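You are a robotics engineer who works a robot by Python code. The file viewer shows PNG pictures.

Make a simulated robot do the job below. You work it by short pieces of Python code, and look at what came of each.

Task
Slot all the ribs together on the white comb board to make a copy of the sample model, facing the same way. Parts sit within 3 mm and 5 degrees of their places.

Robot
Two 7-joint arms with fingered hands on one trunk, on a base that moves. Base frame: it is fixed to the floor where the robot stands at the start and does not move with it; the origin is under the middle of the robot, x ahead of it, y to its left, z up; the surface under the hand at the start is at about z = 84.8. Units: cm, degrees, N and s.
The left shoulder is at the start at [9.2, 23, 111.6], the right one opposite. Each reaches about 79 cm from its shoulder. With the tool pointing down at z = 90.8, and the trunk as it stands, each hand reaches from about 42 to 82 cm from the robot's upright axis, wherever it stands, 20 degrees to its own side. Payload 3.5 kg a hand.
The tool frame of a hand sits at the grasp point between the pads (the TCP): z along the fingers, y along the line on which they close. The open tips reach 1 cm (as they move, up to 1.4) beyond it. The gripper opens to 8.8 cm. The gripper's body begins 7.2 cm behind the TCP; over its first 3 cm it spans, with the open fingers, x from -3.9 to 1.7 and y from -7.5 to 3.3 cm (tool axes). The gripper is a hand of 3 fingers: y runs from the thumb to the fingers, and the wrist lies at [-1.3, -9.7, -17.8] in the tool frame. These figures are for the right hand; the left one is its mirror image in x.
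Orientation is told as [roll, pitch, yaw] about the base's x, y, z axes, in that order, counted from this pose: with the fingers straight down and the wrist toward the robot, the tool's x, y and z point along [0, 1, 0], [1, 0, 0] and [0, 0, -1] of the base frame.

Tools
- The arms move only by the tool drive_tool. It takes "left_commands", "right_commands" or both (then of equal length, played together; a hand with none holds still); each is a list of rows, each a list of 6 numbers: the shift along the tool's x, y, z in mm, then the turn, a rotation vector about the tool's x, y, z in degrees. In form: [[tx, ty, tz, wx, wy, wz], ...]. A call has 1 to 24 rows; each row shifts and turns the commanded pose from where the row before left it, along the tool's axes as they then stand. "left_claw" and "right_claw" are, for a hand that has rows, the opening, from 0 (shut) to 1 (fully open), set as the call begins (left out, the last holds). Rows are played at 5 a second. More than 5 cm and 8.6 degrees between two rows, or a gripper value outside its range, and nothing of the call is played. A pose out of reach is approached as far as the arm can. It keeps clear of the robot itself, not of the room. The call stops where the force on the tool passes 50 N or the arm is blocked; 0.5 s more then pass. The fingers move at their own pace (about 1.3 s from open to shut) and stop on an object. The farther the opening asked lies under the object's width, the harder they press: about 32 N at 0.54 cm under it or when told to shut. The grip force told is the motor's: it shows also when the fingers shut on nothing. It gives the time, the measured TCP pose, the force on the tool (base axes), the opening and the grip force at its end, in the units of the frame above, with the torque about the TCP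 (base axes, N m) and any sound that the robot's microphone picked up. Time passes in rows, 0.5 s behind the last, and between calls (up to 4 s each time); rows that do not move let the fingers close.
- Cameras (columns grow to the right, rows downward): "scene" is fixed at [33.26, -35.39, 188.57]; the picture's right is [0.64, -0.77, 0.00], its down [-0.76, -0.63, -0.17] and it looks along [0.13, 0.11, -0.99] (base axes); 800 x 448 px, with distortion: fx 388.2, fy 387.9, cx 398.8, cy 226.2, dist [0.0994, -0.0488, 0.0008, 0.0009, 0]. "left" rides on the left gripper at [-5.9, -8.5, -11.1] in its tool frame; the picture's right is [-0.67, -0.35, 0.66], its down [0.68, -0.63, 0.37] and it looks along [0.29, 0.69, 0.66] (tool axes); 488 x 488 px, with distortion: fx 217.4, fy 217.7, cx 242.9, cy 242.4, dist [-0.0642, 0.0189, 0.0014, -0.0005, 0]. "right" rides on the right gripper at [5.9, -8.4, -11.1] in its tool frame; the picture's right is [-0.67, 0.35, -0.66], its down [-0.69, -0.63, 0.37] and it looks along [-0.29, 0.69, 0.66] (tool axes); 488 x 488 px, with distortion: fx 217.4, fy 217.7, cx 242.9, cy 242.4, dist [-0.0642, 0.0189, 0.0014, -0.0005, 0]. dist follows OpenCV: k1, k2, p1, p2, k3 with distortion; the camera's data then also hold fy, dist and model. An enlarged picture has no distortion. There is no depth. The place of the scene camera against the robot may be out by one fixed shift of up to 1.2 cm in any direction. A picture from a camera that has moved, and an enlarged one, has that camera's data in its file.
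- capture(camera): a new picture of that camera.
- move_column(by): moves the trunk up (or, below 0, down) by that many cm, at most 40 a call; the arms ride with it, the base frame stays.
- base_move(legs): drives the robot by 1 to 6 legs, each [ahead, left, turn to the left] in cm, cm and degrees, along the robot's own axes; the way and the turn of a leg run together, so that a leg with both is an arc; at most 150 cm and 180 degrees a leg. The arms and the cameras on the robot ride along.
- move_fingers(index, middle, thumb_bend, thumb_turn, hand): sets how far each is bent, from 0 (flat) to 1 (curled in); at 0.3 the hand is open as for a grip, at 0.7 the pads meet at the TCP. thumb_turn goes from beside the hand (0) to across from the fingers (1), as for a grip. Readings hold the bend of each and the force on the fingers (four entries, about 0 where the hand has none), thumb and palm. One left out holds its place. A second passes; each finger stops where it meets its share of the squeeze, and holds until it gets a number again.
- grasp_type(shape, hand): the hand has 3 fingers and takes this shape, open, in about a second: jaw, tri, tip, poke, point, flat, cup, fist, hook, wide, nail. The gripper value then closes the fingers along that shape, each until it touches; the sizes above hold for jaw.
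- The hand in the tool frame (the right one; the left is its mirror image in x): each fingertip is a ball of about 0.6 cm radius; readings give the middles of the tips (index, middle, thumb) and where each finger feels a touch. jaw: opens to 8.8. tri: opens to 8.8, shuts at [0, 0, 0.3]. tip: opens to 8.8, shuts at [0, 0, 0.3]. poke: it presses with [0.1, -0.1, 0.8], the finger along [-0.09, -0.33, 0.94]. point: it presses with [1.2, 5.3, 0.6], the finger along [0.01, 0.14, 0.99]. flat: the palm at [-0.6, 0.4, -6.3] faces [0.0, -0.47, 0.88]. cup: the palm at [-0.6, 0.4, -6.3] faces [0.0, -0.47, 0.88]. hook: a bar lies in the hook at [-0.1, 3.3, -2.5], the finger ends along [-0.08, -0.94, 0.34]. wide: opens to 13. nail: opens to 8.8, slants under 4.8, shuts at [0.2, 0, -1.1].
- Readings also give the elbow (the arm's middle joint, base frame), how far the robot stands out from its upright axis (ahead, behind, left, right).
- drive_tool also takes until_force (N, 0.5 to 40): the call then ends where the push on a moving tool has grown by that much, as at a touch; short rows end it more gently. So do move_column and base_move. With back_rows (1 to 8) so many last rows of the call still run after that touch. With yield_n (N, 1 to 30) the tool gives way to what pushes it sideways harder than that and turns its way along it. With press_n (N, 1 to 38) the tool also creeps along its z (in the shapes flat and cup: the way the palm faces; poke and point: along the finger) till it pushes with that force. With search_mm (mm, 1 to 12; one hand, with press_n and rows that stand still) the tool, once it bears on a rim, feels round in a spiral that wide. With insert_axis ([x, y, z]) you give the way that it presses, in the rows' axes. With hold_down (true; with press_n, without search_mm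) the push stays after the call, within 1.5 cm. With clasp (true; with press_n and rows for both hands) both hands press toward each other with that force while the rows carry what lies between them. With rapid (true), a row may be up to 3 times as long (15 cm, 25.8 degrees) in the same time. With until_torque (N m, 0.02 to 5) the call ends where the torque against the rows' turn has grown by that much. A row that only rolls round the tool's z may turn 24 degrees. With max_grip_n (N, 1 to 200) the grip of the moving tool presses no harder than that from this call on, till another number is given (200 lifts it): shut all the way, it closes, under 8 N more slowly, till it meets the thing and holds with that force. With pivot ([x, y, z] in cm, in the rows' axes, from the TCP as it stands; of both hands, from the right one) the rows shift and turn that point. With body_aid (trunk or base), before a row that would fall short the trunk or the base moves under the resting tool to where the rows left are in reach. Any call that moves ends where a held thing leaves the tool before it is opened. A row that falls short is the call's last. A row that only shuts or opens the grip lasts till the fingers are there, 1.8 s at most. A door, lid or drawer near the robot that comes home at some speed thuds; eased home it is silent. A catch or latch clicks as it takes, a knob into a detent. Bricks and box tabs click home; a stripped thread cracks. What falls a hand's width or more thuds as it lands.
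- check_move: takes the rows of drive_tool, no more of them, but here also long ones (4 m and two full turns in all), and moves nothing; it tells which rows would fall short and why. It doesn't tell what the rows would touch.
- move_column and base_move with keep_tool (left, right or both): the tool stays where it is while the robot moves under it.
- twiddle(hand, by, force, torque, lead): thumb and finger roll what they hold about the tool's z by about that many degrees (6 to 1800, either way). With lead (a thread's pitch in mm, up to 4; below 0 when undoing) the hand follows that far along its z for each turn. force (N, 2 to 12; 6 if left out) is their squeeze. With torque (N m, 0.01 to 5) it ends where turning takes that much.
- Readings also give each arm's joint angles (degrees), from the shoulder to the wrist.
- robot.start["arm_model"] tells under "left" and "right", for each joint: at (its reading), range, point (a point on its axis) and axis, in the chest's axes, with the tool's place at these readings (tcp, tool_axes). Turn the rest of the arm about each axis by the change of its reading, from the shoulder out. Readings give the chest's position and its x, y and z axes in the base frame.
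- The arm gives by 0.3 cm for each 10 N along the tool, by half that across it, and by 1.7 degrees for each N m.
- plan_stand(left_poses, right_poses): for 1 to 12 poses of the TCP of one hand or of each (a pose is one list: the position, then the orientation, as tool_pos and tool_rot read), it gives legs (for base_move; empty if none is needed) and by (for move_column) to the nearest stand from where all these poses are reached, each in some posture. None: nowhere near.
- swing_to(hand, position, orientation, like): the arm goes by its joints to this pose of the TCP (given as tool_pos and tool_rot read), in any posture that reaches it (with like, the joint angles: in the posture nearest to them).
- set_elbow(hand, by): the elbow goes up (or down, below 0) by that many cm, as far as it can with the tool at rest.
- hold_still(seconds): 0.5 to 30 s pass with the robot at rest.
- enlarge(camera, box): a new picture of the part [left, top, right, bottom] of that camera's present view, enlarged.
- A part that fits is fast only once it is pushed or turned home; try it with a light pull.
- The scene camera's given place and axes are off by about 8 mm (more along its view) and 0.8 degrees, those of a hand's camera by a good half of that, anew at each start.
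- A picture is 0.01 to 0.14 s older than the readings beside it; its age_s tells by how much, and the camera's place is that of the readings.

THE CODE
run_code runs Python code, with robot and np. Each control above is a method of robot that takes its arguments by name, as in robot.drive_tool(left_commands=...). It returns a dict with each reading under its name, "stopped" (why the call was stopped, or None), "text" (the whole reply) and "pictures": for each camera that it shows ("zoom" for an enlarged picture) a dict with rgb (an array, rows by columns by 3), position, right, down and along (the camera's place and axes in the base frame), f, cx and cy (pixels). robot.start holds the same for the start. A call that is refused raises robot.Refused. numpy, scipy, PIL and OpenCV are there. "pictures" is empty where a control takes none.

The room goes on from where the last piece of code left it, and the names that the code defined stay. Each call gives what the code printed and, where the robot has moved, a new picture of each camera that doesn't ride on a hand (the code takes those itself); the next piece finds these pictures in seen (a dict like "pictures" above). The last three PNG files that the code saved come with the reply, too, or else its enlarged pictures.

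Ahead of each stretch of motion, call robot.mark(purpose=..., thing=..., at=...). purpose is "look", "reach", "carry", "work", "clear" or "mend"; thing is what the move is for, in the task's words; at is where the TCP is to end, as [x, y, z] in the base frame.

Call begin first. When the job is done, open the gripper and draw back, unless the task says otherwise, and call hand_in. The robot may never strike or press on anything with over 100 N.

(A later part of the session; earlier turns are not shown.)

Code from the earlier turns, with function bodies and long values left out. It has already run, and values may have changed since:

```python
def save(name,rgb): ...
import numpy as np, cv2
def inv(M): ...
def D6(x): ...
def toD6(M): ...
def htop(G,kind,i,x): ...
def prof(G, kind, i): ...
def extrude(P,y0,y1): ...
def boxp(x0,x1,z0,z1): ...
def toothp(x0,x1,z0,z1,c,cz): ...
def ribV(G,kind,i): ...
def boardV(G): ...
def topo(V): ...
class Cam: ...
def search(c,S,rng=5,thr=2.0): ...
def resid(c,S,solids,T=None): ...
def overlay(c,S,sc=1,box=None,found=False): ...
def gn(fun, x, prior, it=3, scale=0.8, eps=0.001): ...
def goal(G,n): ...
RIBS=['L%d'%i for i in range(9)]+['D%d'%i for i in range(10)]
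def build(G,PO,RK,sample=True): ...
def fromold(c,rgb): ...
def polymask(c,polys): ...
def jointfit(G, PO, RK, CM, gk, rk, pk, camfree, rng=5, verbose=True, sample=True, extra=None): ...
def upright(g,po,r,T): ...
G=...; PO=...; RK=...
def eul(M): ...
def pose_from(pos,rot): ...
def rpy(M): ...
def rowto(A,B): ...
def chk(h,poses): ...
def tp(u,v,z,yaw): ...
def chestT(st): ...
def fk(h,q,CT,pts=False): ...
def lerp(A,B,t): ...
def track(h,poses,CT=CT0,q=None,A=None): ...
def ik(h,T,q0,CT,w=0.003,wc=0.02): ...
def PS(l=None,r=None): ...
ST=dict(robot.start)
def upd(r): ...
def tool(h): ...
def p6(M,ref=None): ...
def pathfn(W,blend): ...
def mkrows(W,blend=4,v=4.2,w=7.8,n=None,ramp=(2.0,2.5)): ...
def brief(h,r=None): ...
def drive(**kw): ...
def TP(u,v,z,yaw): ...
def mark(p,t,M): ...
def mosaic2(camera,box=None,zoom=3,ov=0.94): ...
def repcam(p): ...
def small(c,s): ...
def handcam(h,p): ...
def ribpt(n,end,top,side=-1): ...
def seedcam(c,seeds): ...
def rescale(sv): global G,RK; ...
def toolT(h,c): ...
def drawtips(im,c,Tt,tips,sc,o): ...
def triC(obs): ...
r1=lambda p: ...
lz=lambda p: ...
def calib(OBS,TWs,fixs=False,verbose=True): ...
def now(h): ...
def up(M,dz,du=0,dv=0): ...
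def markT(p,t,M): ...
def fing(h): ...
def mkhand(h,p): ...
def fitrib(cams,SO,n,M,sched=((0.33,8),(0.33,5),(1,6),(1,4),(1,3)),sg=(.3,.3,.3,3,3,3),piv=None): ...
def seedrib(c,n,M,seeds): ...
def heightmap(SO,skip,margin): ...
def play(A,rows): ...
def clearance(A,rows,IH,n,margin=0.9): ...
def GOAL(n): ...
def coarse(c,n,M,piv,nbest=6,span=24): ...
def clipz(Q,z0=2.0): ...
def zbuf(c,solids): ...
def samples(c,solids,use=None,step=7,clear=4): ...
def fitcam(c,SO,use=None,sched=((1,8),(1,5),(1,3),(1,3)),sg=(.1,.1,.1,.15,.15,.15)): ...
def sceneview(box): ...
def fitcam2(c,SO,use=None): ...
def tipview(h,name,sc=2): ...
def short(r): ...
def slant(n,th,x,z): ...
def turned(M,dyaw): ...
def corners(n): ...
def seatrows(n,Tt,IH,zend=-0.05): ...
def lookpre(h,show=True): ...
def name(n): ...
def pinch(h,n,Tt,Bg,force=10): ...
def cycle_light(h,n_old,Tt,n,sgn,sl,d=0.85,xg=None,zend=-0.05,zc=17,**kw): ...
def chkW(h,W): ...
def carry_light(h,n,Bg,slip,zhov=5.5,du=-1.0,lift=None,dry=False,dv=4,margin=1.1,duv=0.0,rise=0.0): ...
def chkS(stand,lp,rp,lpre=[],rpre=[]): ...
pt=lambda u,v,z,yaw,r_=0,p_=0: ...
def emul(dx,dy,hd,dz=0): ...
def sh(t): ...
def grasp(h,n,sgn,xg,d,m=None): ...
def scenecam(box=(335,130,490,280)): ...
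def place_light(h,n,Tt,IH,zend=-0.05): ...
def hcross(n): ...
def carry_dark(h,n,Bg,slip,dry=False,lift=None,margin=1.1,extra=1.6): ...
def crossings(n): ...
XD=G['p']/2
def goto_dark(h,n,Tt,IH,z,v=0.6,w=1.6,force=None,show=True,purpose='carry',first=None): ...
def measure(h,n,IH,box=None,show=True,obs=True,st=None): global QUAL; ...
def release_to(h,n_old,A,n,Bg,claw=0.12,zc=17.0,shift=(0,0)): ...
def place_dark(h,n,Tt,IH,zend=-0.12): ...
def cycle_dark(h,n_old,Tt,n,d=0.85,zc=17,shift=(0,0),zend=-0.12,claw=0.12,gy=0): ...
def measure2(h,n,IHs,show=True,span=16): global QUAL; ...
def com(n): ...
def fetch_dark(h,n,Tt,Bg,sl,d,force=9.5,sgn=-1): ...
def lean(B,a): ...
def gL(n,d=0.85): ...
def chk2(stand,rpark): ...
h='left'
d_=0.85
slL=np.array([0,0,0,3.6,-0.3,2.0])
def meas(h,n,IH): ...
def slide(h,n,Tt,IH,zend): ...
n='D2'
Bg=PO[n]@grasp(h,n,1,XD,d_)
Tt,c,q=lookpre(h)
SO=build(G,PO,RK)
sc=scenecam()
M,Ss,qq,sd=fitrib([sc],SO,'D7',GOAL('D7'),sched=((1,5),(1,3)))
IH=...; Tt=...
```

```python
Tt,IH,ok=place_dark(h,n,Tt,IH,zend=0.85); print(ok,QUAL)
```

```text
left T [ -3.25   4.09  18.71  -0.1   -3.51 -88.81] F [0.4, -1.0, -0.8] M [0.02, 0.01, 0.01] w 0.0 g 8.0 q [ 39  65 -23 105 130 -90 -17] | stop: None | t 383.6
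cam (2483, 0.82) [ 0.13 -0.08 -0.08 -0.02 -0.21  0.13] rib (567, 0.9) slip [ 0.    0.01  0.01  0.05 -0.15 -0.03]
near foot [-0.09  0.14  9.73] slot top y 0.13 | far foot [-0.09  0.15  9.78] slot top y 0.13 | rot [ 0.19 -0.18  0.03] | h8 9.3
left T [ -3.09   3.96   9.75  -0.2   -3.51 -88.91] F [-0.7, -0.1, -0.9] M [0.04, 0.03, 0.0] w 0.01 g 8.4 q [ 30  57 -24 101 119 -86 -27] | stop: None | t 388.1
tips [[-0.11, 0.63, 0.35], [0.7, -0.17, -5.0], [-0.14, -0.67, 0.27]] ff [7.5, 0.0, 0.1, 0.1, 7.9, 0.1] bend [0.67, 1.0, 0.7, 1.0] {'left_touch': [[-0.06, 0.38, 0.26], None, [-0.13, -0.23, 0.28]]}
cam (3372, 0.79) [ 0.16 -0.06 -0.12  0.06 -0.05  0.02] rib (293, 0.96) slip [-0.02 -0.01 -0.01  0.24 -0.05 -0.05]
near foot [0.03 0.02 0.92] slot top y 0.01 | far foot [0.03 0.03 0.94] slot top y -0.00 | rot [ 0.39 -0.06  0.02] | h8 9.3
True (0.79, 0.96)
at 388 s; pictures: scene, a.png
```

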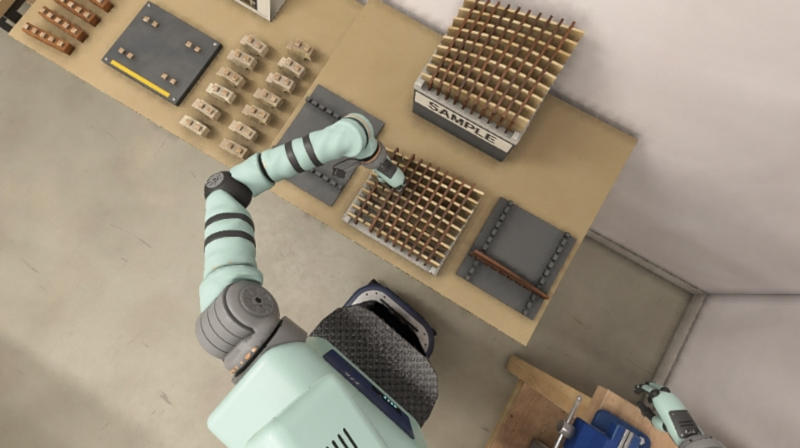

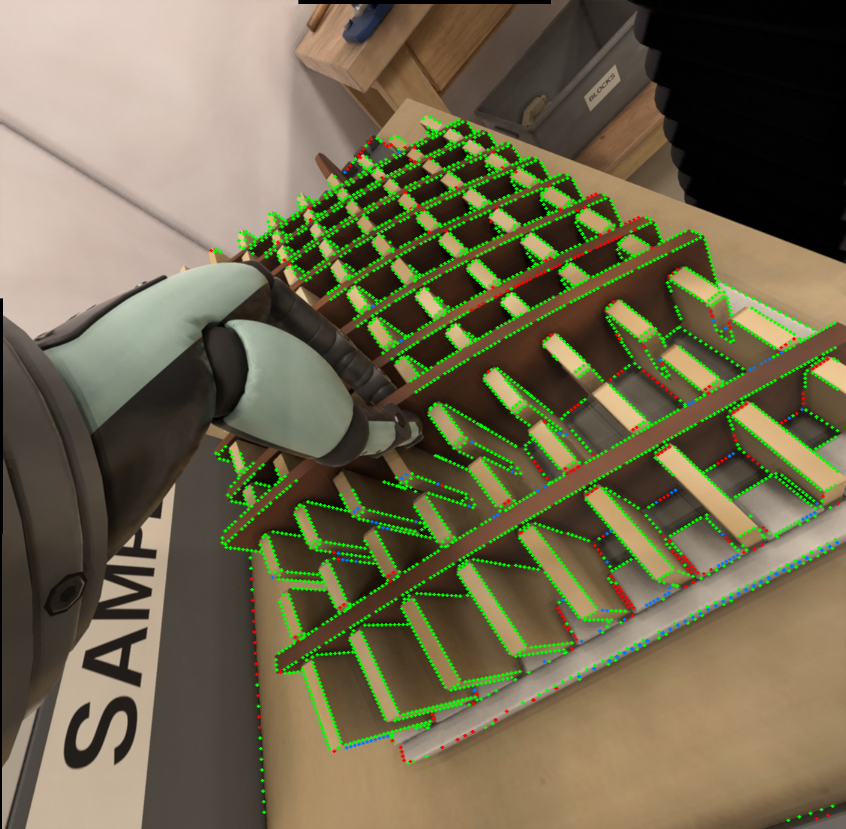

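```python
PO['D2']=GOAL('D2'); n='D1'; Bg=PO[n]@grasp(h,n,1,XD,d_)
release_to(h,'D2',Tt,n,Bg,zc=17,claw=0.125,shift=(0,0.15))
Tt,c,q=lookpre(h); print('pre-grasp error',toD6(inv(up(Bg,2.6))@Tt),ST['left_elbow'])
SO=build(G,PO,RK)
M,Ss,qq,sd=fitrib([c],SO,n,PO[n],sched=((1,5),(1,3))); print(n,qq,toD6(inv(PO[n])@M))
sc=scenecam(); M,Ss,qq,sd=fitrib([sc],SO,'D2',GOAL('D2'),sched=((1,5),(1,3))); print('D2',qq,toD6(inv(GOAL('D2'))@M))
save('b.png',sceneview([330,130,600,330]).rgb)
```

```text
open 0.64 [0.0, 0.1, 0.0, 0.0, 0.0, 0.0] [[-0.14, 1.1, 0.41], [0.7, -0.17, -5.0], [0.0, -0.96, 0.24]]
left T [ -6.45 -31.15  10.15  -0.11   0.1   -0.51] F [0.4, 0.1, 0.2] M [-0.01, 0.01, 0.02] w 1.08 g 0.0 q [  70    4  -66   84   67 -122  132] | stop: None | t 392.7
cam (2259, 0.76) [-0.36  0.25 -0.02  0.04  0.02 -0.05] tool [ -6.36 -30.99  10.33  -0.23   0.15  -0.52]
pre-grasp error [ 0.25 -0.12 -0.04  0.19 -0.23  0.53] [41.64, -24.9, 109.96]
D1 (472, 0.93) [-0.   -0.   -0.01 -0.12  0.22 -0.05]
D2 (119, 0.69) [-0.02 -0.06  0.01 -0.71  0.68 -0.08]
at 393 s; pictures: scene, a.png, b.png
```

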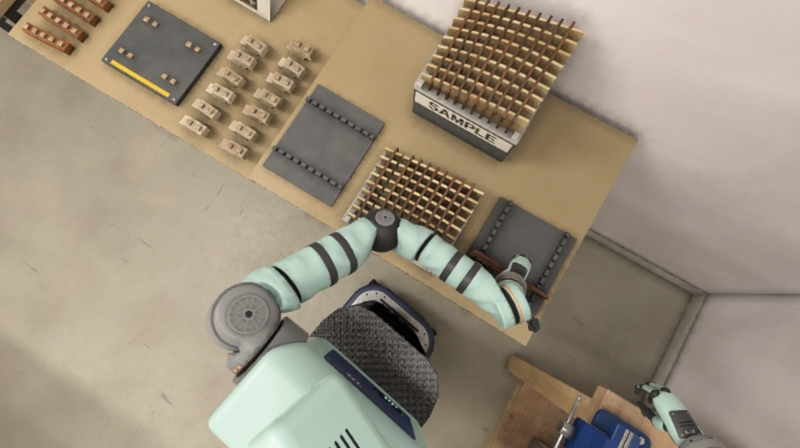

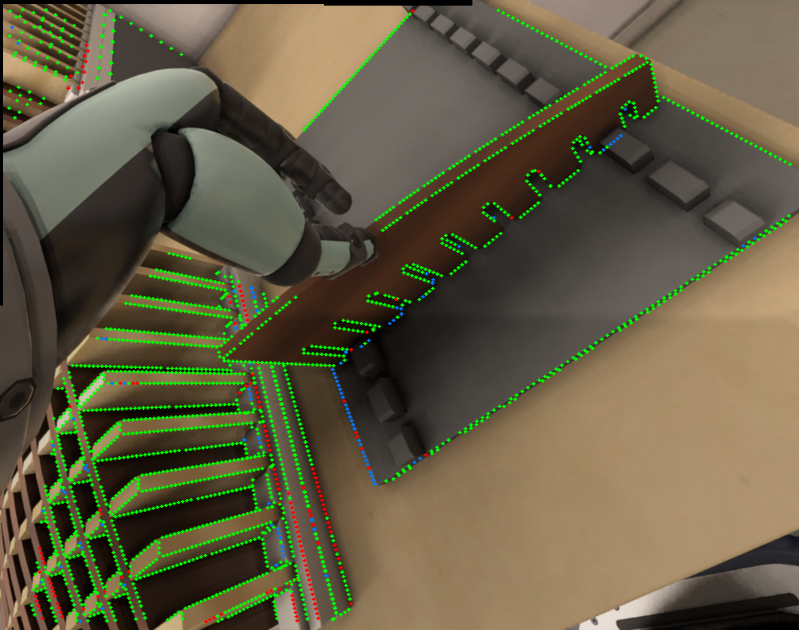

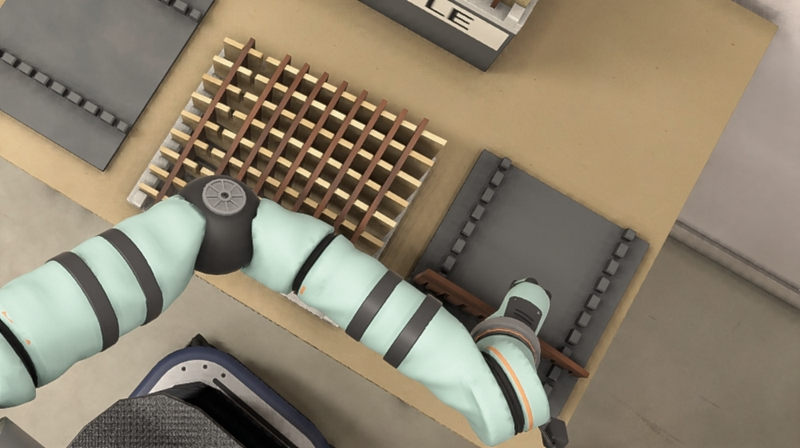

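```python
Tt,IH,ok=fetch_dark(h,n,Tt,Bg,slL,d_,force=8.2,sgn=1); print(ok,QUAL,ST['left_elbow'])
if ok and abs(ST['left_fingertips'][0][0])<0.3:
    Tt,IH,ok=place_dark(h,n,Tt,IH,zend=0.95); print(ok,QUAL,ST['left_elbow'])
```

```text
lift 13.0 rows 21 clear [14.14 14.47  2.47  2.13  1.79  1.74  1.76  1.93  2.28  2.36  2.73  3.06  3.68  4.28  3.61  2.12  1.42]
left T [ -6.41 -31.51   7.41   0.19  -0.2   -0.11] F [-0.4, -0.4, -0.7] M [0.01, 0.01, -0.01] w 1.08 g 0.1 q [  69    2  -69   80   63 -117  130] | stop: None | t 394.2
left T [ -6.42 -31.51   7.4    0.19  -0.2   -0.11] F [0.4, 0.2, -0.2] M [0.0, 0.01, 0.0] w 0.21 g 8.3 q [  69    2  -69   80   63 -117  130] | stop: None | t 395.1
tips [[-0.07, 0.46, 0.37], [0.77, -0.32, -4.14], [-0.02, -0.9, 0.12]] ff [6.4, 0.1, 0.0, 0.0, 6.2, 0.0] bend [0.69, 0.94, 0.68, 1.0] {'left_touch': [[-0.09, 0.18, 0.31], None, [0.0, -0.46, 0.18]]}
lift 13.0 rows 21 clear [14.14 14.47  2.47  2.13  1.79  1.74  1.76  1.93  2.28  2.36  2.73  3.06  3.68  4.28  3.61  2.12  1.42]
left T [ -3.4    6.14  18.52   0.2   -3.51 -87.71] F [0.2, -0.4, -0.6] M [0.04, -0.01, -0.02] w 0.16 g 7.9 q [ 33  62 -14 105 129 -98 -15] | stop: None | t 399.7
tips [[-0.12, 0.55, 0.46], [0.74, -0.14, -4.9], [-0.06, -0.82, 0.11]] ff [7.8, 0.0, 0.1, 0.0, 7.8, 0.0] bend [0.69, 1.0, 0.68, 1.0] {'left_touch': [[-0.1, 0.18, 0.3], None, [-0.09, -0.36, 0.23]]}
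cam (2574, 0.77) [ 0.13 -0.06 -0.14 -0.07 -0.22  0.16] rib (575, 0.95) slip [ 0.24 -0.02  0.06  1.78  1.96 -1.18]
near foot [-0.28  0.16 11.  ] slot top y 0.09 | far foot [-0.29 -0.1  10.36] slot top y -0.24 | rot [ 1.94  1.91 -0.82] | h8 8.5
slip vs grasp [ 0.24  0.03 -0.06  5.41 -2.27  3.13] pinch in rib [ 0.99 -0.04  6.95]
True (0.77, 0.95) [28.02, 6.81, 110.97]
left T [ -3.29   6.31  16.94   2.    -5.41 -87.21] F [-0.8, 0.2, -0.2] M [-0.02, 0.04, -0.02] w 0.21 g 7.8 q [ 29  60 -12 106 126 -95 -19] | stop: None | t 401.4
cam (2740, 0.76) [ 0.11 -0.07 -0.13 -0.14 -0.22  0.1 ] rib (568, 0.96) slip [ 0.02  0.    0.01  0.56 -0.25 -1.06]
near foot [0.07 0.31 8.96] slot top y 0.28 | far foot [ 0.06 -0.14  9.06] slot top y -0.18 | rot [ 0.63 -0.31 -1.33] | h8 8.5
left T [ -3.31   6.21  16.62   1.7   -6.31 -85.71] F [-0.8, -0.5, -0.8] M [0.04, 0.01, -0.02] w 0.21 g 8.3 q [ 27  60 -11 106 125 -94 -19] | stop: None | t 402.9
cam (2736, 0.76) [ 0.01 -0.09 -0.06 -0.1  -0.11  0.12] rib (569, 0.94) slip [ 0.   -0.01 -0.01  0.2   0.26 -0.11]
near foot [-0.07  0.02  8.74] slot top y 0.02 | far foot [-0.07 -0.    8.69] slot top y 0.00 | rot [-0.09  0.13 -0.07] | h8 8.5
left T [ -3.23   6.25  11.55   2.1   -6.01 -85.81] F [-0.2, 0.6, 0.5] M [-0.01, -0.01, 0.03] w 0.27 g 8.2 q [ 24  54 -12 104 119 -92 -24] | stop: stopped in row 12 (left hand): the force on the tool changed by as much as was asked; the commanded pose now lies on the row's line, as far along as the tool got | t 406.3
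tips [[-0.12, 0.55, 0.46], [0.74, -0.14, -4.9], [-0.03, -0.83, 0.2]] ff [7.8, 0.0, 0.1, 0.1, 8.0, 0.0] bend [0.69, 1.0, 0.67, 1.0] {'left_touch': [[-0.22, 0.21, 0.28], None, [0.03, -0.36, 0.17]]}
cam (2966, 0.74) [ 0.03 -0.07 -0.07  0.04 -0.09  0.09] rib (363, 0.93) slip [-0.06 -0.01  0.1   0.32 -3.84  0.06]
near foot [ 0.57 -0.01  3.08] slot top y -0.03 | far foot [ 0.52 -0.01  4.4 ] slot top y -0.05 | rot [ 0.51 -3.96  0.  ] | h8 8.5
False (0.74, 0.93) [25.22, 5.2, 106.24]
at 406 s; pictures: scene, a.png
```

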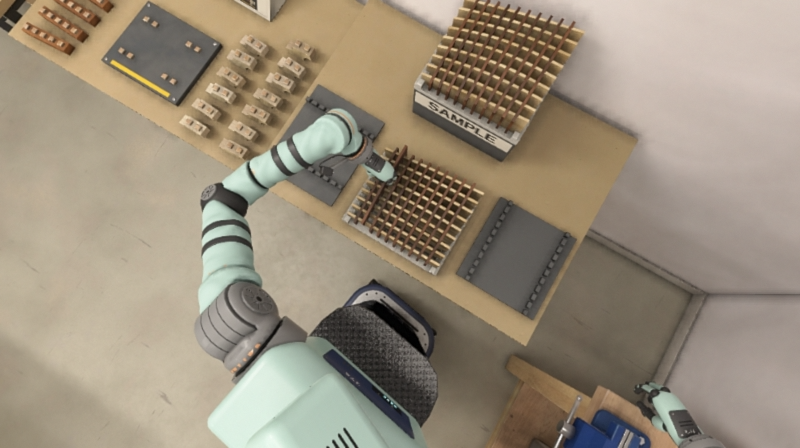

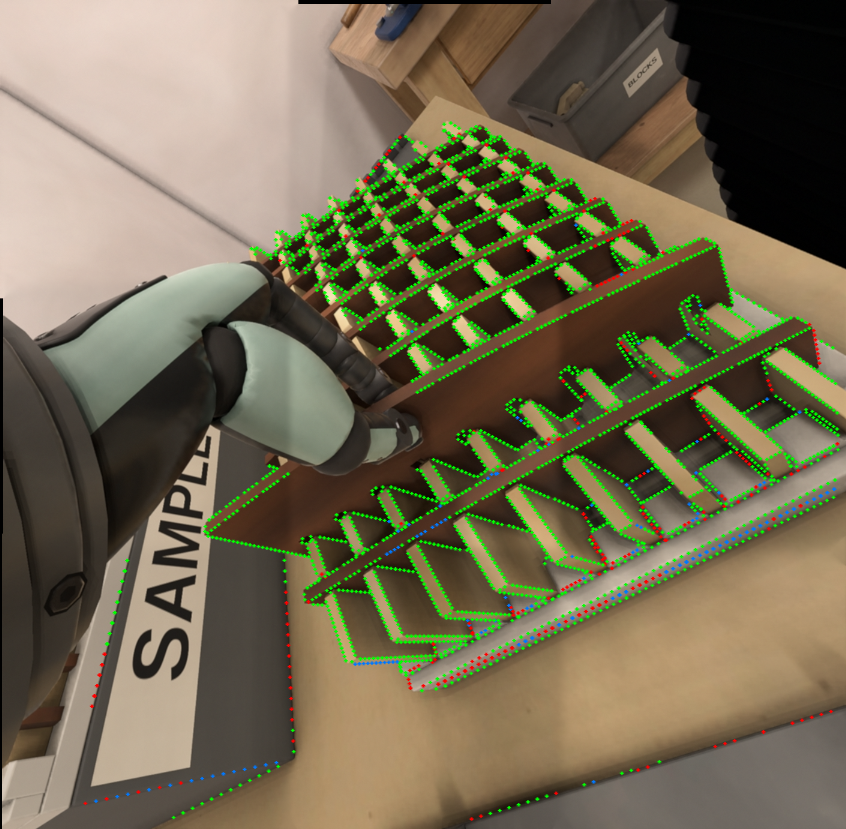

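```python
print(hcross(n)/2)
Gp=up(GOAL(n),hcross(n).max()/2+0.45)@inv(IH); print(toD6(inv(Tt)@Gp))
Wm=up(Tt,0.35); rows=[rowto(Tt,Wm)]+mkrows([Wm,Gp],v=0.25,w=0.9,ramp=(1.5,1.5)); print(len(rows))
markT('mend',name(n),Gp); r=drive(left_commands=rows,until_force=4); brief(h); fing(h)
Tt,IH,s,d=meas(h,n,IH); print(inv(IH)[:3,3])
```

```text
[2.14 2.59 3.01 3.37 3.67 3.9  4.07 4.19 4.27]
[-0.03  0.02 -0.93 -0.21 -3.97 -0.43]
7
left T [ -3.25   6.33  12.32  -1.9   -6.31 -85.51] F [-0.2, -0.2, -0.7] M [0.0, 0.0, -0.03] w 0.27 g 8.4 q [ 26  56 -13 101 124 -94 -22] | stop: None | t 407.9
tips [[-0.12, 0.55, 0.46], [0.74, -0.14, -4.9], [-0.03, -0.83, 0.2]] ff [7.6, 0.1, 0.0, 0.1, 7.6, 0.0] bend [0.69, 1.0, 0.67, 1.0] {'left_touch': [[-0.13, 0.21, 0.33], None, [0.02, -0.4, 0.23]]}
cam (2876, 0.75) [ 0.13 -0.04 -0.14 -0.24 -0.17  0.33] rib (442, 0.93) slip [ 0.02 -0.   -0.02 -0.1   0.65 -0.13]
near foot [0.06 0.03 4.65] slot top y 0.03 | far foot [ 0.06 -0.02  4.53] slot top y -0.02 | rot [-0.02  0.37 -0.15] | h8 8.5
[ 1.   -0.03  6.86]
at 408 s; pictures: scene, a.png
```

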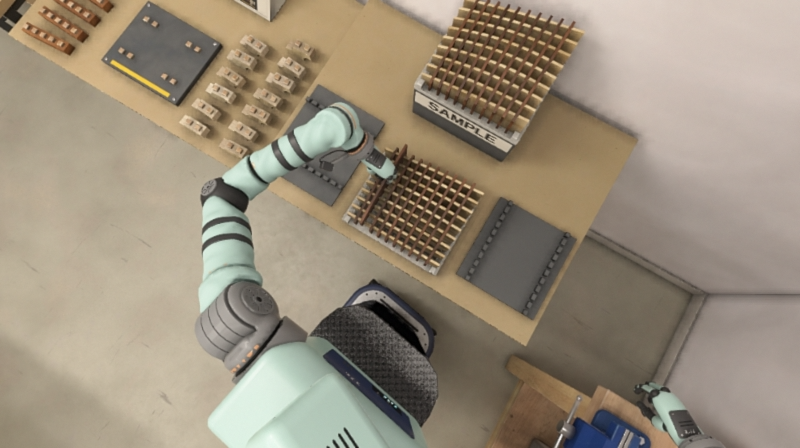

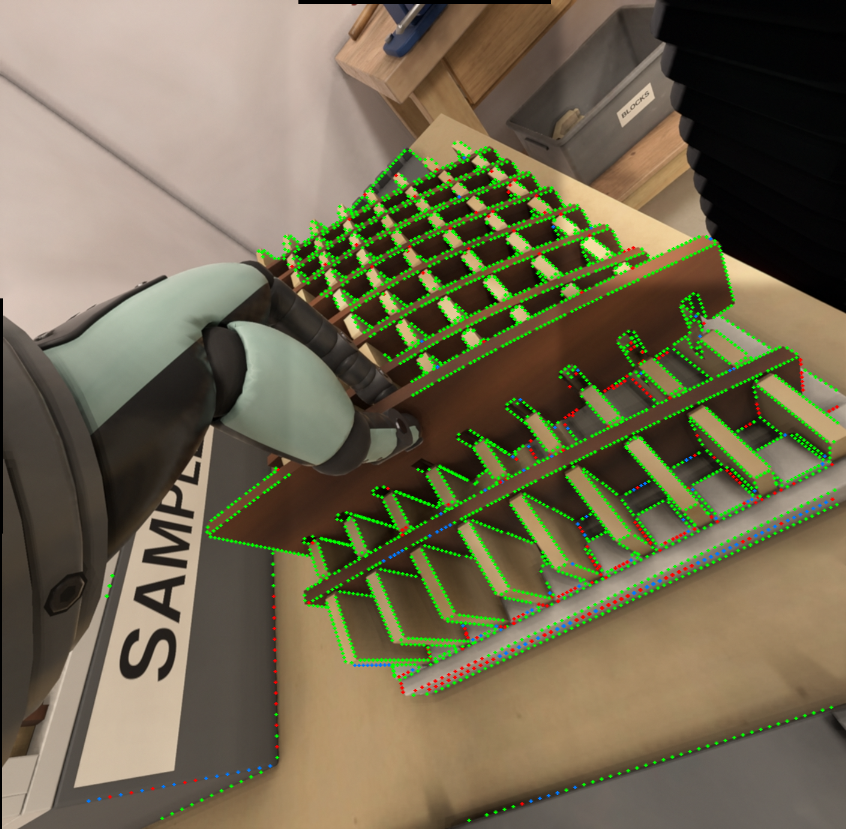

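```python
zend=0.95; Gp=up(GOAL(n),zend,du=-0.02)@inv(IH); Wm=up(Gp,Tt[2,3]-Gp[2,3]-0.03)
rows=[rowto(Tt,Wm)]+mkrows([Wm,Gp],v=0.4,ramp=(3,2)); print(len(rows)); markT('work',name(n),Gp)
r=drive(left_commands=rows,until_force=3); brief(h); fing(h)
Tt,IH,s,d=meas(h,n,IH)
```

```text
13
left T [ -3.43   6.32   9.25  -1.7   -6.11 -85.11] F [-0.6, -0.7, -0.1] M [0.0, 0.0, -0.02] w 0.2 g 7.9 q [ 24  53 -14 100 120 -92 -26] | stop: stopped in row 13 (left hand): the force on the tool changed by as much as was asked; the commanded pose now lies on the row's line, as far along as the tool got | t 410.9
tips [[-0.14, 0.46, 0.25], [0.74, -0.14, -4.9], [-0.08, -0.89, 0.24]] ff [8.5, 0.0, 0.0, 0.0, 8.1, 0.0] bend [0.7, 1.0, 0.67, 1.0] {'left_touch': [[-0.06, 0.07, 0.24], None, [-0.14, -0.48, 0.3]]}
cam (3227, 0.8) [ 0.01 -0.06 -0.1  -0.14 -0.07  0.04] rib (257, 0.98) slip [-0.06  0.09  0.04 -1.16 -2.47 -0.31]
near foot [ 0.05 -0.05  1.24] slot top y -0.01 | far foot [ 0.03 -0.08  1.88] slot top y -0.00 | rot [-1.06 -1.93 -0.11] | h8 8.5
at 411 s; pictures: scene, a.png
```

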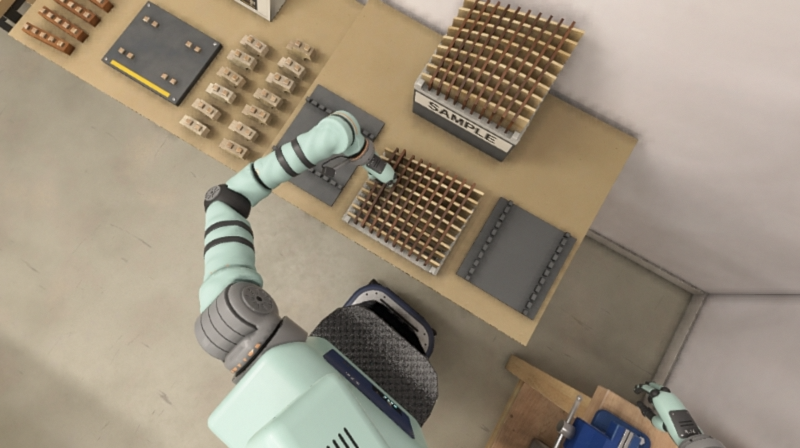

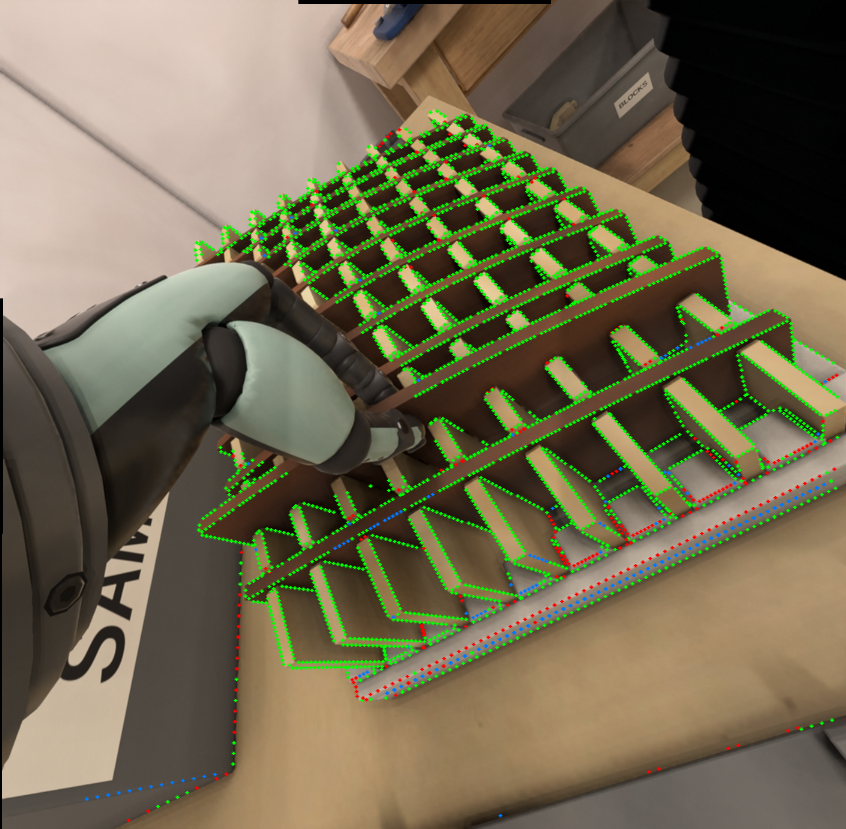

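```python
G1=up(GOAL(n),1.62,du=0.03)@inv(IH); G2=up(GOAL(n),1.0,du=0.03)@inv(IH); print(toD6(inv(Tt)@G1),p6(Tt),p6(G1))
rows=mkrows([Tt,G1],v=0.2,w=0.8,ramp=(1,1))+mkrows([G1,G2],v=0.25,ramp=(1,1.5)); print(len(rows)); markT('work',name(n),G2)
r=drive(left_commands=rows,until_force=4); brief(h); fing(h)
Tt,IH,s,d=meas(h,n,IH)
```

```text
[ 0.21  0.08 -0.02  1.21 -1.81 -0.34] [ -3.43   6.19   9.42  -1.66  -6.07 -85.13] [ -3.21   6.12   9.45  -3.5   -4.85 -84.85]
8
left T [ -3.16   6.26   8.8   -3.7   -4.91 -85.01] F [-0.6, -0.3, -0.8] M [0.01, 0.02, 0.01] w 0.2 g 7.4 q [ 25  53 -16  98 121 -93 -24] | stop: None | t 412.8
tips [[-0.14, 0.46, 0.25], [0.74, -0.14, -4.9], [0.0, -0.79, 0.25]] ff [8.1, 0.1, 0.1, 0.0, 7.8, 0.1] bend [0.7, 1.0, 0.68, 1.0] {'left_touch': [[-0.13, 0.22, 0.34], None, [-0.03, -0.32, 0.23]]}
cam (3371, 0.8) [-0.01 -0.09 -0.09 -0.08 -0.06 -0.01] rib (254, 0.99) slip [ 0.02 -0.02 -0.01 -0.12  0.11  0.01]
near foot [0.02 0.02 1.13] slot top y 0.03 | far foot [ 0.02 -0.01  1.08] slot top y 0.01 | rot [-0.18  0.14 -0.08] | h8 8.5
at 413 s; pictures: scene, a.png
```

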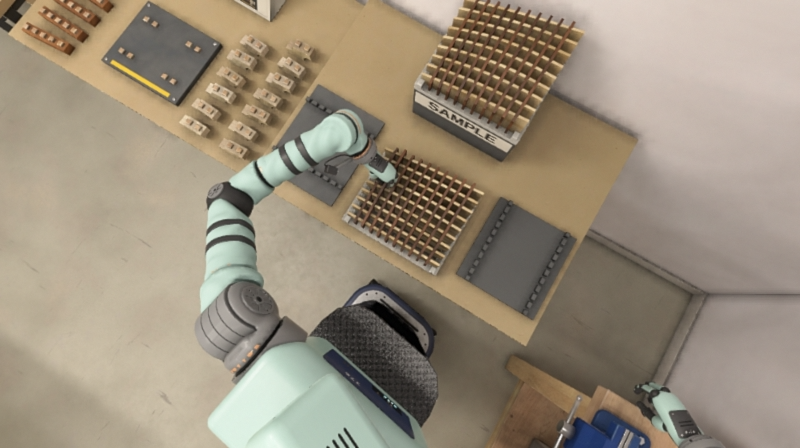

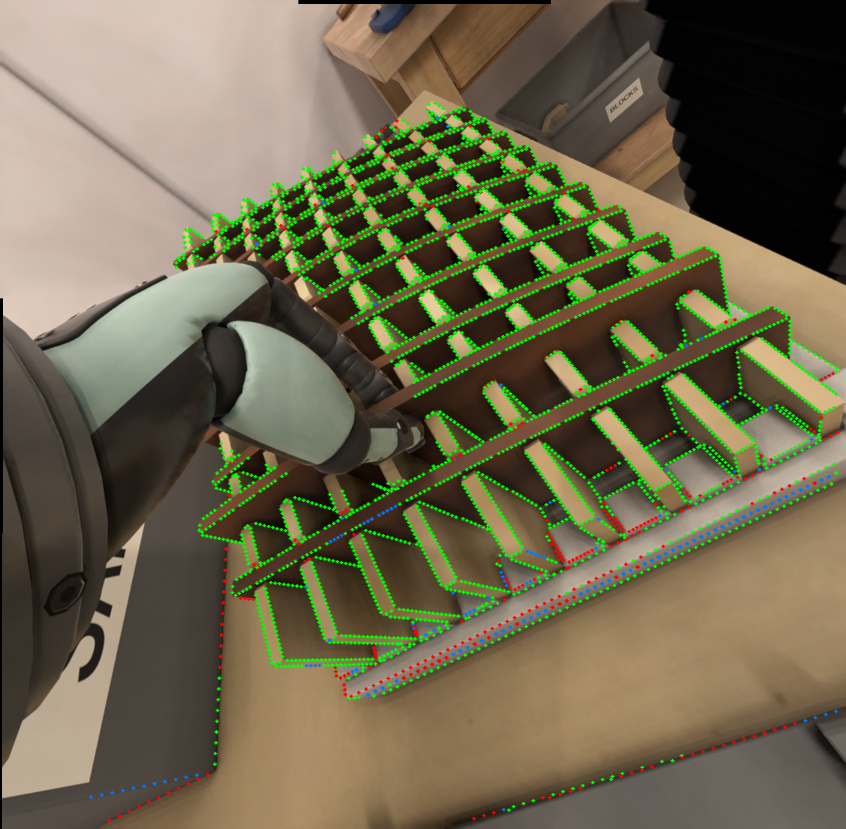

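```python
A=Tt; A2=up(A,0,0,0.15); markT('clear',name(n),A2)
r=drive(left_commands=[rowto(A,A2),[0.]*6,[0.]*6],left_claw=0.125); brief(h); fing(h)
PO[n]=GOAL(n); SO=build(G,PO,RK)
p=mosaic2(h,[48,60,488,488]); c=mkhand(h,p); q=fitcam2(c,SO,use=lambda k_:k_!=n); Tt=toolT(h,c); print(q)
for n_ in ['D0','D1','D2','D3','D7']:
    M,Ss,qq,sd=fitrib([c],SO,n_,GOAL(n_),sched=((1,8),(1,5),(1,3))); print(n_,qq,toD6(inv(GOAL(n_))@M))
save('a.png',overlay(c,search(c,samples(c,SO),3),0.6))
```

```text
left T [ -3.33   6.36   8.7   -3.7   -4.91 -85.01] F [0.9, -0.8, 0.6] M [-0.02, 0.01, 0.01] w 0.95 g 0.1 q [ 25  53 -16  98 121 -93 -25] | stop: None | t 413.8
tips [[-0.12, 0.87, 0.41], [0.74, -0.14, -4.9], [-0.04, -1.24, 0.2]] ff [0.0, 0.1, 0.0, 0.1, 0.1, 0.1] bend [0.67, 1.0, 0.65, 1.0] {'left_touch': [[-0.13, 0.22, 0.34], None, [-0.03, -0.32, 0.23]]}
(3450, 0.81)
D0 (366, 0.93) [-0.01 -0.03 -0.01 -0.19 -0.06 -0.07]
D1 (216, 0.98) [-0.01 -0.1   0.01 -1.16 -0.05 -0.29]
D2 (171, 0.98) [-0.01 -0.09  0.   -0.69 -0.02 -0.19]
D3 (135, 0.99) [-0.01 -0.05  0.02 -0.81 -0.36  0.03]
D7 (113, 0.96) [ 0.02 -0.19  0.05 -2.12 -0.63  0.78]
at 414 s; pictures: scene, a.png
```

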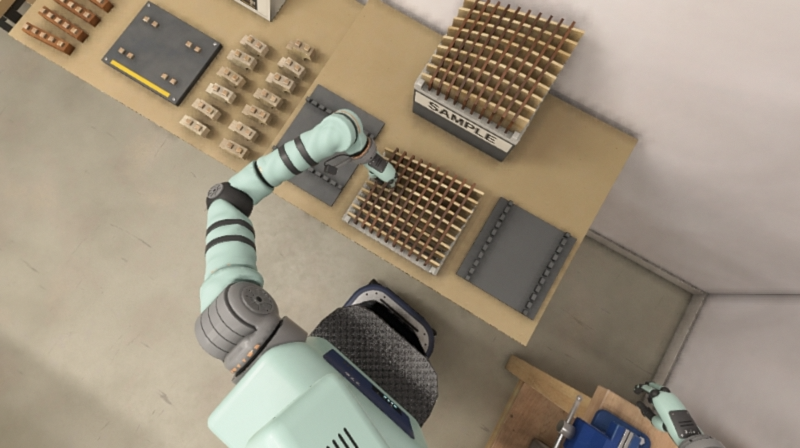

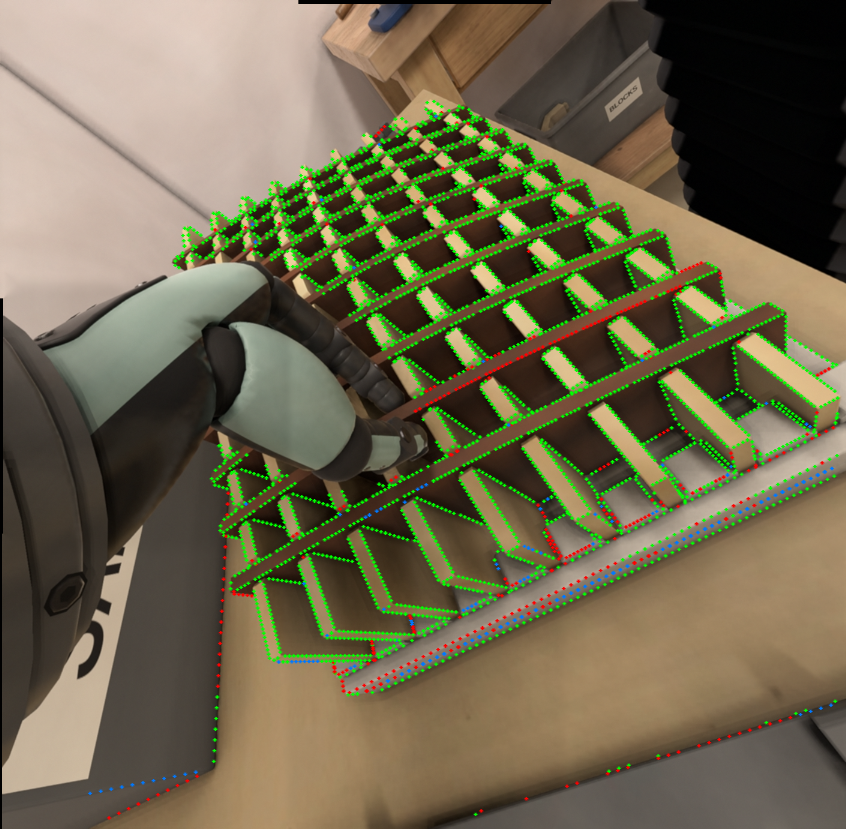

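```python
A=Tt; B=up(A,6.0); E=pt(-8,25,23,-70)
rows1=mkrows([A,B],v=2.6,ramp=(2,0.6)); rows2=mkrows([B,up(B,6),E],blend=[(5,8)],v=3.8,w=6,ramp=(0.8,3)); print(len(rows1),len(rows2))
t=robot.check_move(left_commands=rows1+rows2)['text']; print(t[:100])
if 'every row' in t:
    markT('clear',name('D1'),E)
    r=drive(left_commands=rows1); brief('left')
    r=drive(left_commands=rows2,left_claw=1.0,right_commands=[[0.]*6]*len(rows2),right_claw=1.0); brief('left'); brief('right')
sc=scenecam(); SO=build(G,PO,RK)
for n_ in sorted(RIBS if not isinstance(RIBS,dict) else RIBS.keys()):
    M,Ss,qq,sd=fitrib([sc],SO,n_,GOAL(n_),sched=((1,5),(1,3))); print(n_,qq,toD6(inv(GOAL(n_))@M))
save('a.png',sceneview([300,0,620,290]).rgb)
save('b.png',overlay(sc,search(sc,samples(sc,SO),3),1.0))
```

```text
4 9
every row is in reach
left fingertips at the last pose, as now bent (base frame): [[46.3, 1.2, 106.8
left T [ -3.31   6.26  14.84  -3.7   -4.91 -85.01] F [-0.3, 0.6, -0.1] M [-0.03, 0.02, -0.02] w 1.01 g 0.1 q [ 30  60 -16 102 128 -95 -18] | stop: None | t 415.1
left T [ -8.16  25.17  22.88  -0.4   -0.21 -70.01] F [0.1, -0.1, 0.9] M [0.01, -0.01, 0.0] w 7.7 g 0.1 q [  -4   80   23  102  144 -100  -21] | stop: None | t 418.0
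right T [-17.81 -59.01  24.97  -0.11   0.31  36.19] F [-0.6, -0.4, 0.1] M [-0.01, -0.01, 0.05] w 8.3 g 0.1 q [-14  95  23 109 135 -72 -11] | stop: None | t 418.0
D0 (119, 0.97) [ 0.    0.    0.1   0.31 -0.25 -0.09]
D1 (114, 0.92) [ 0.01 -0.02  0.05 -0.47 -0.12 -0.23]
D2 (118, 0.97) [-0.    0.    0.04  0.15  0.11 -0.07]
D3 (119, 0.92) [ 0.    0.06  0.04  0.22 -0.05 -0.11]
D4 (119, 0.97) [-0.01  0.04  0.02  0.19  0.12 -0.17]
D5 (105, 0.99) [-0.02  0.05  0.04  0.23  0.06  0.01]
D6 (102, 0.98) [-0.03 -0.03  0.03 -0.07  0.21 -0.11]
D7 (104, 0.98) [-0.02 -0.    0.05 -0.15  0.09 -0.05]
D8 (124, 0.94) [-0.02  0.01  0.06  0.04  0.03 -0.04]
D9 (100, 0.97) [-0.02  0.05  0.06  0.29 -0.    0.03]
L0 (140, 1.0) [-0.03  0.02  0.02  0.05  0.07 -0.06]
L1 (163, 0.91) [-0.02  0.03 -0.    0.16  0.12 -0.02]
L2 (159, 0.98) [-0.    0.02  0.06  0.11 -0.11 -0.05]
L3 (162, 0.98) [-0.    0.01  0.06  0.05 -0.06 -0.07]
L4 (142, 0.99) [-0.01  0.02  0.04  0.05  0.06 -0.03]
L5 (144, 0.98) [-0.    0.01  0.05  0.   -0.02 -0.02]
L6 (144, 0.98) [ 0.    0.01  0.02 -0.09 -0.03 -0.04]
L7 (143, 0.99) [ 0.02  0.    0.09 -0.03 -0.08 -0.06]
L8 (157, 0.97) [ 0.01 -0.01  0.02 -0.18 -0.   -0.08]
at 421 s; pictures: scene, a.png, b.png
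```

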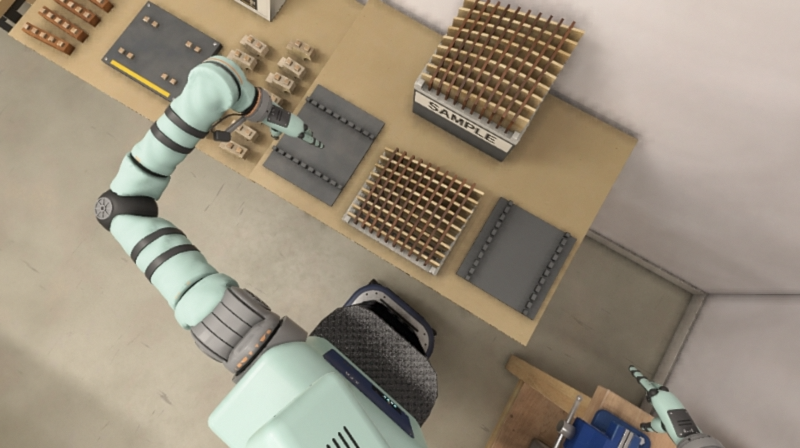

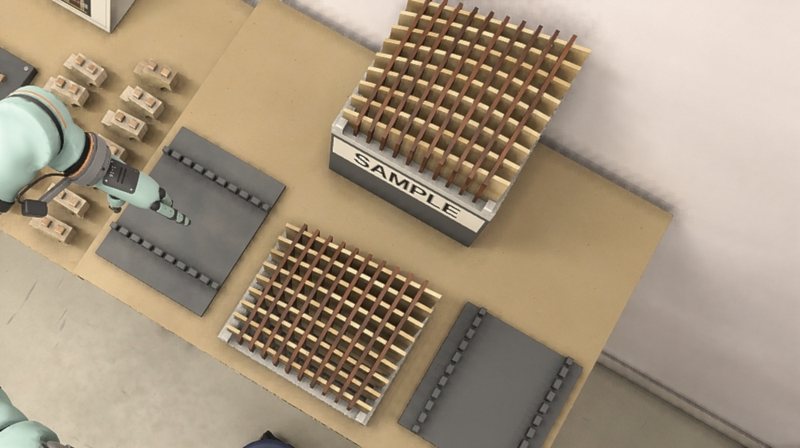

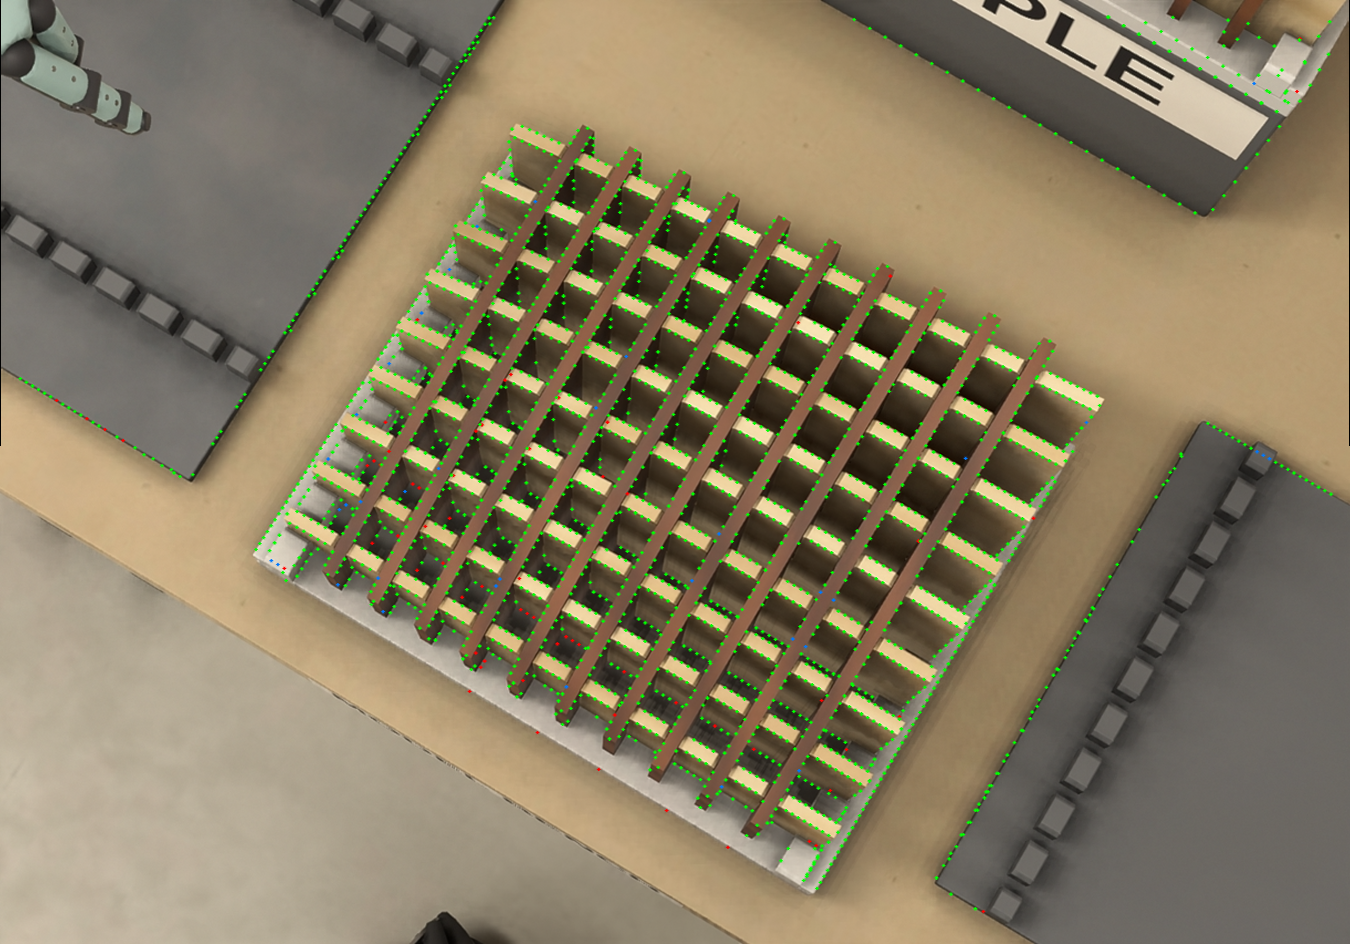

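```python
h='left'; p=mosaic2(h,[0,0,488,488]); c=mkhand(h,p); SO=build(G,PO,RK); q=fitcam2(c,SO); print(q)
for n_ in sorted(RIBS if not isinstance(RIBS,dict) else RIBS.keys()):
    M,Ss,qq,sd=fitrib([c],SO,n_,GOAL(n_),sched=((1,5),(1,3))); print(n_,qq,toD6(inv(GOAL(n_))@M))
save('a.png',cv2.resize(c.rgb,None,fx=0.7,fy=0.7))
s0=robot.start['pictures']['scene']['rgb']; s1=robot.capture(camera='scene')['pictures']['scene']['rgb']
save('b.png',np.vstack([s0,s1,np.clip(np.abs(s0.astype(int)-s1)*3,0,255).astype(np.uint8)]))
print(ST['left_elbow'],ST['right_elbow'],ST['left_ft_force'],ST['right_ft_force'])
```

```text
(1936, 0.77)
D0 (93, 0.98) [ 0.02 -0.11  0.03 -0.72 -0.16 -0.23]
D1 (66, 0.98) [ 0.03 -0.1   0.15 -1.91 -0.54 -0.1 ]
D2 (65, 0.98) [ 0.03 -0.08  0.11 -0.99  0.01 -0.38]
D3 (76, 0.96) [-0.03 -0.07  0.01 -0.66 -0.11 -0.35]
D4 (68, 0.99) [-0.08 -0.05  0.05 -0.77  0.16 -0.76]
D5 (70, 0.97) [-0.05 -0.06  0.03 -0.56  0.18 -0.59]
D6 (62, 0.95) [-0.09 -0.06  0.05 -0.73  0.05 -0.63]
D7 (58, 0.93) [-0.07 -0.1   0.04 -0.93  0.28 -0.94]
D8 (51, 0.94) [-0.08 -0.11  0.03 -0.94  0.34 -1.12]
D9 (51, 1.0) [-0.01 -0.07 -0.07  0.27  0.3  -0.73]
L0 (72, 0.67) [-0.15  0.    0.1  -0.26  0.35 -0.07]
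L1 (78, 0.9) [-0.08 -0.09  0.03 -1.13  0.31 -0.17]
L2 (84, 0.93) [-0.06 -0.07  0.05 -0.69  0.21 -0.14]
L3 (97, 0.93) [-0.05 -0.07  0.03 -0.63  0.23 -0.14]
L4 (100, 0.94) [-0.05 -0.03  0.04 -0.19  0.22 -0.03]
L5 (107, 0.97) [-0.03 -0.02  0.03 -0.12  0.22  0.  ]
L6 (111, 0.95) [-0.03 -0.03  0.02 -0.15  0.19 -0.03]
L7 (83, 0.98) [-0.   -0.02  0.03 -0.08  0.1  -0.03]
L8 (60, 0.98) [-0.03  0.08  0.06  0.58  0.21  0.21]
[14.71, 12.05, 117.41] [13.88, -95.75, 124.9] [0.1, -0.1, 0.9] [-0.6, -0.4, 0.1]
at 425 s; pictures: a.png, b.png
```

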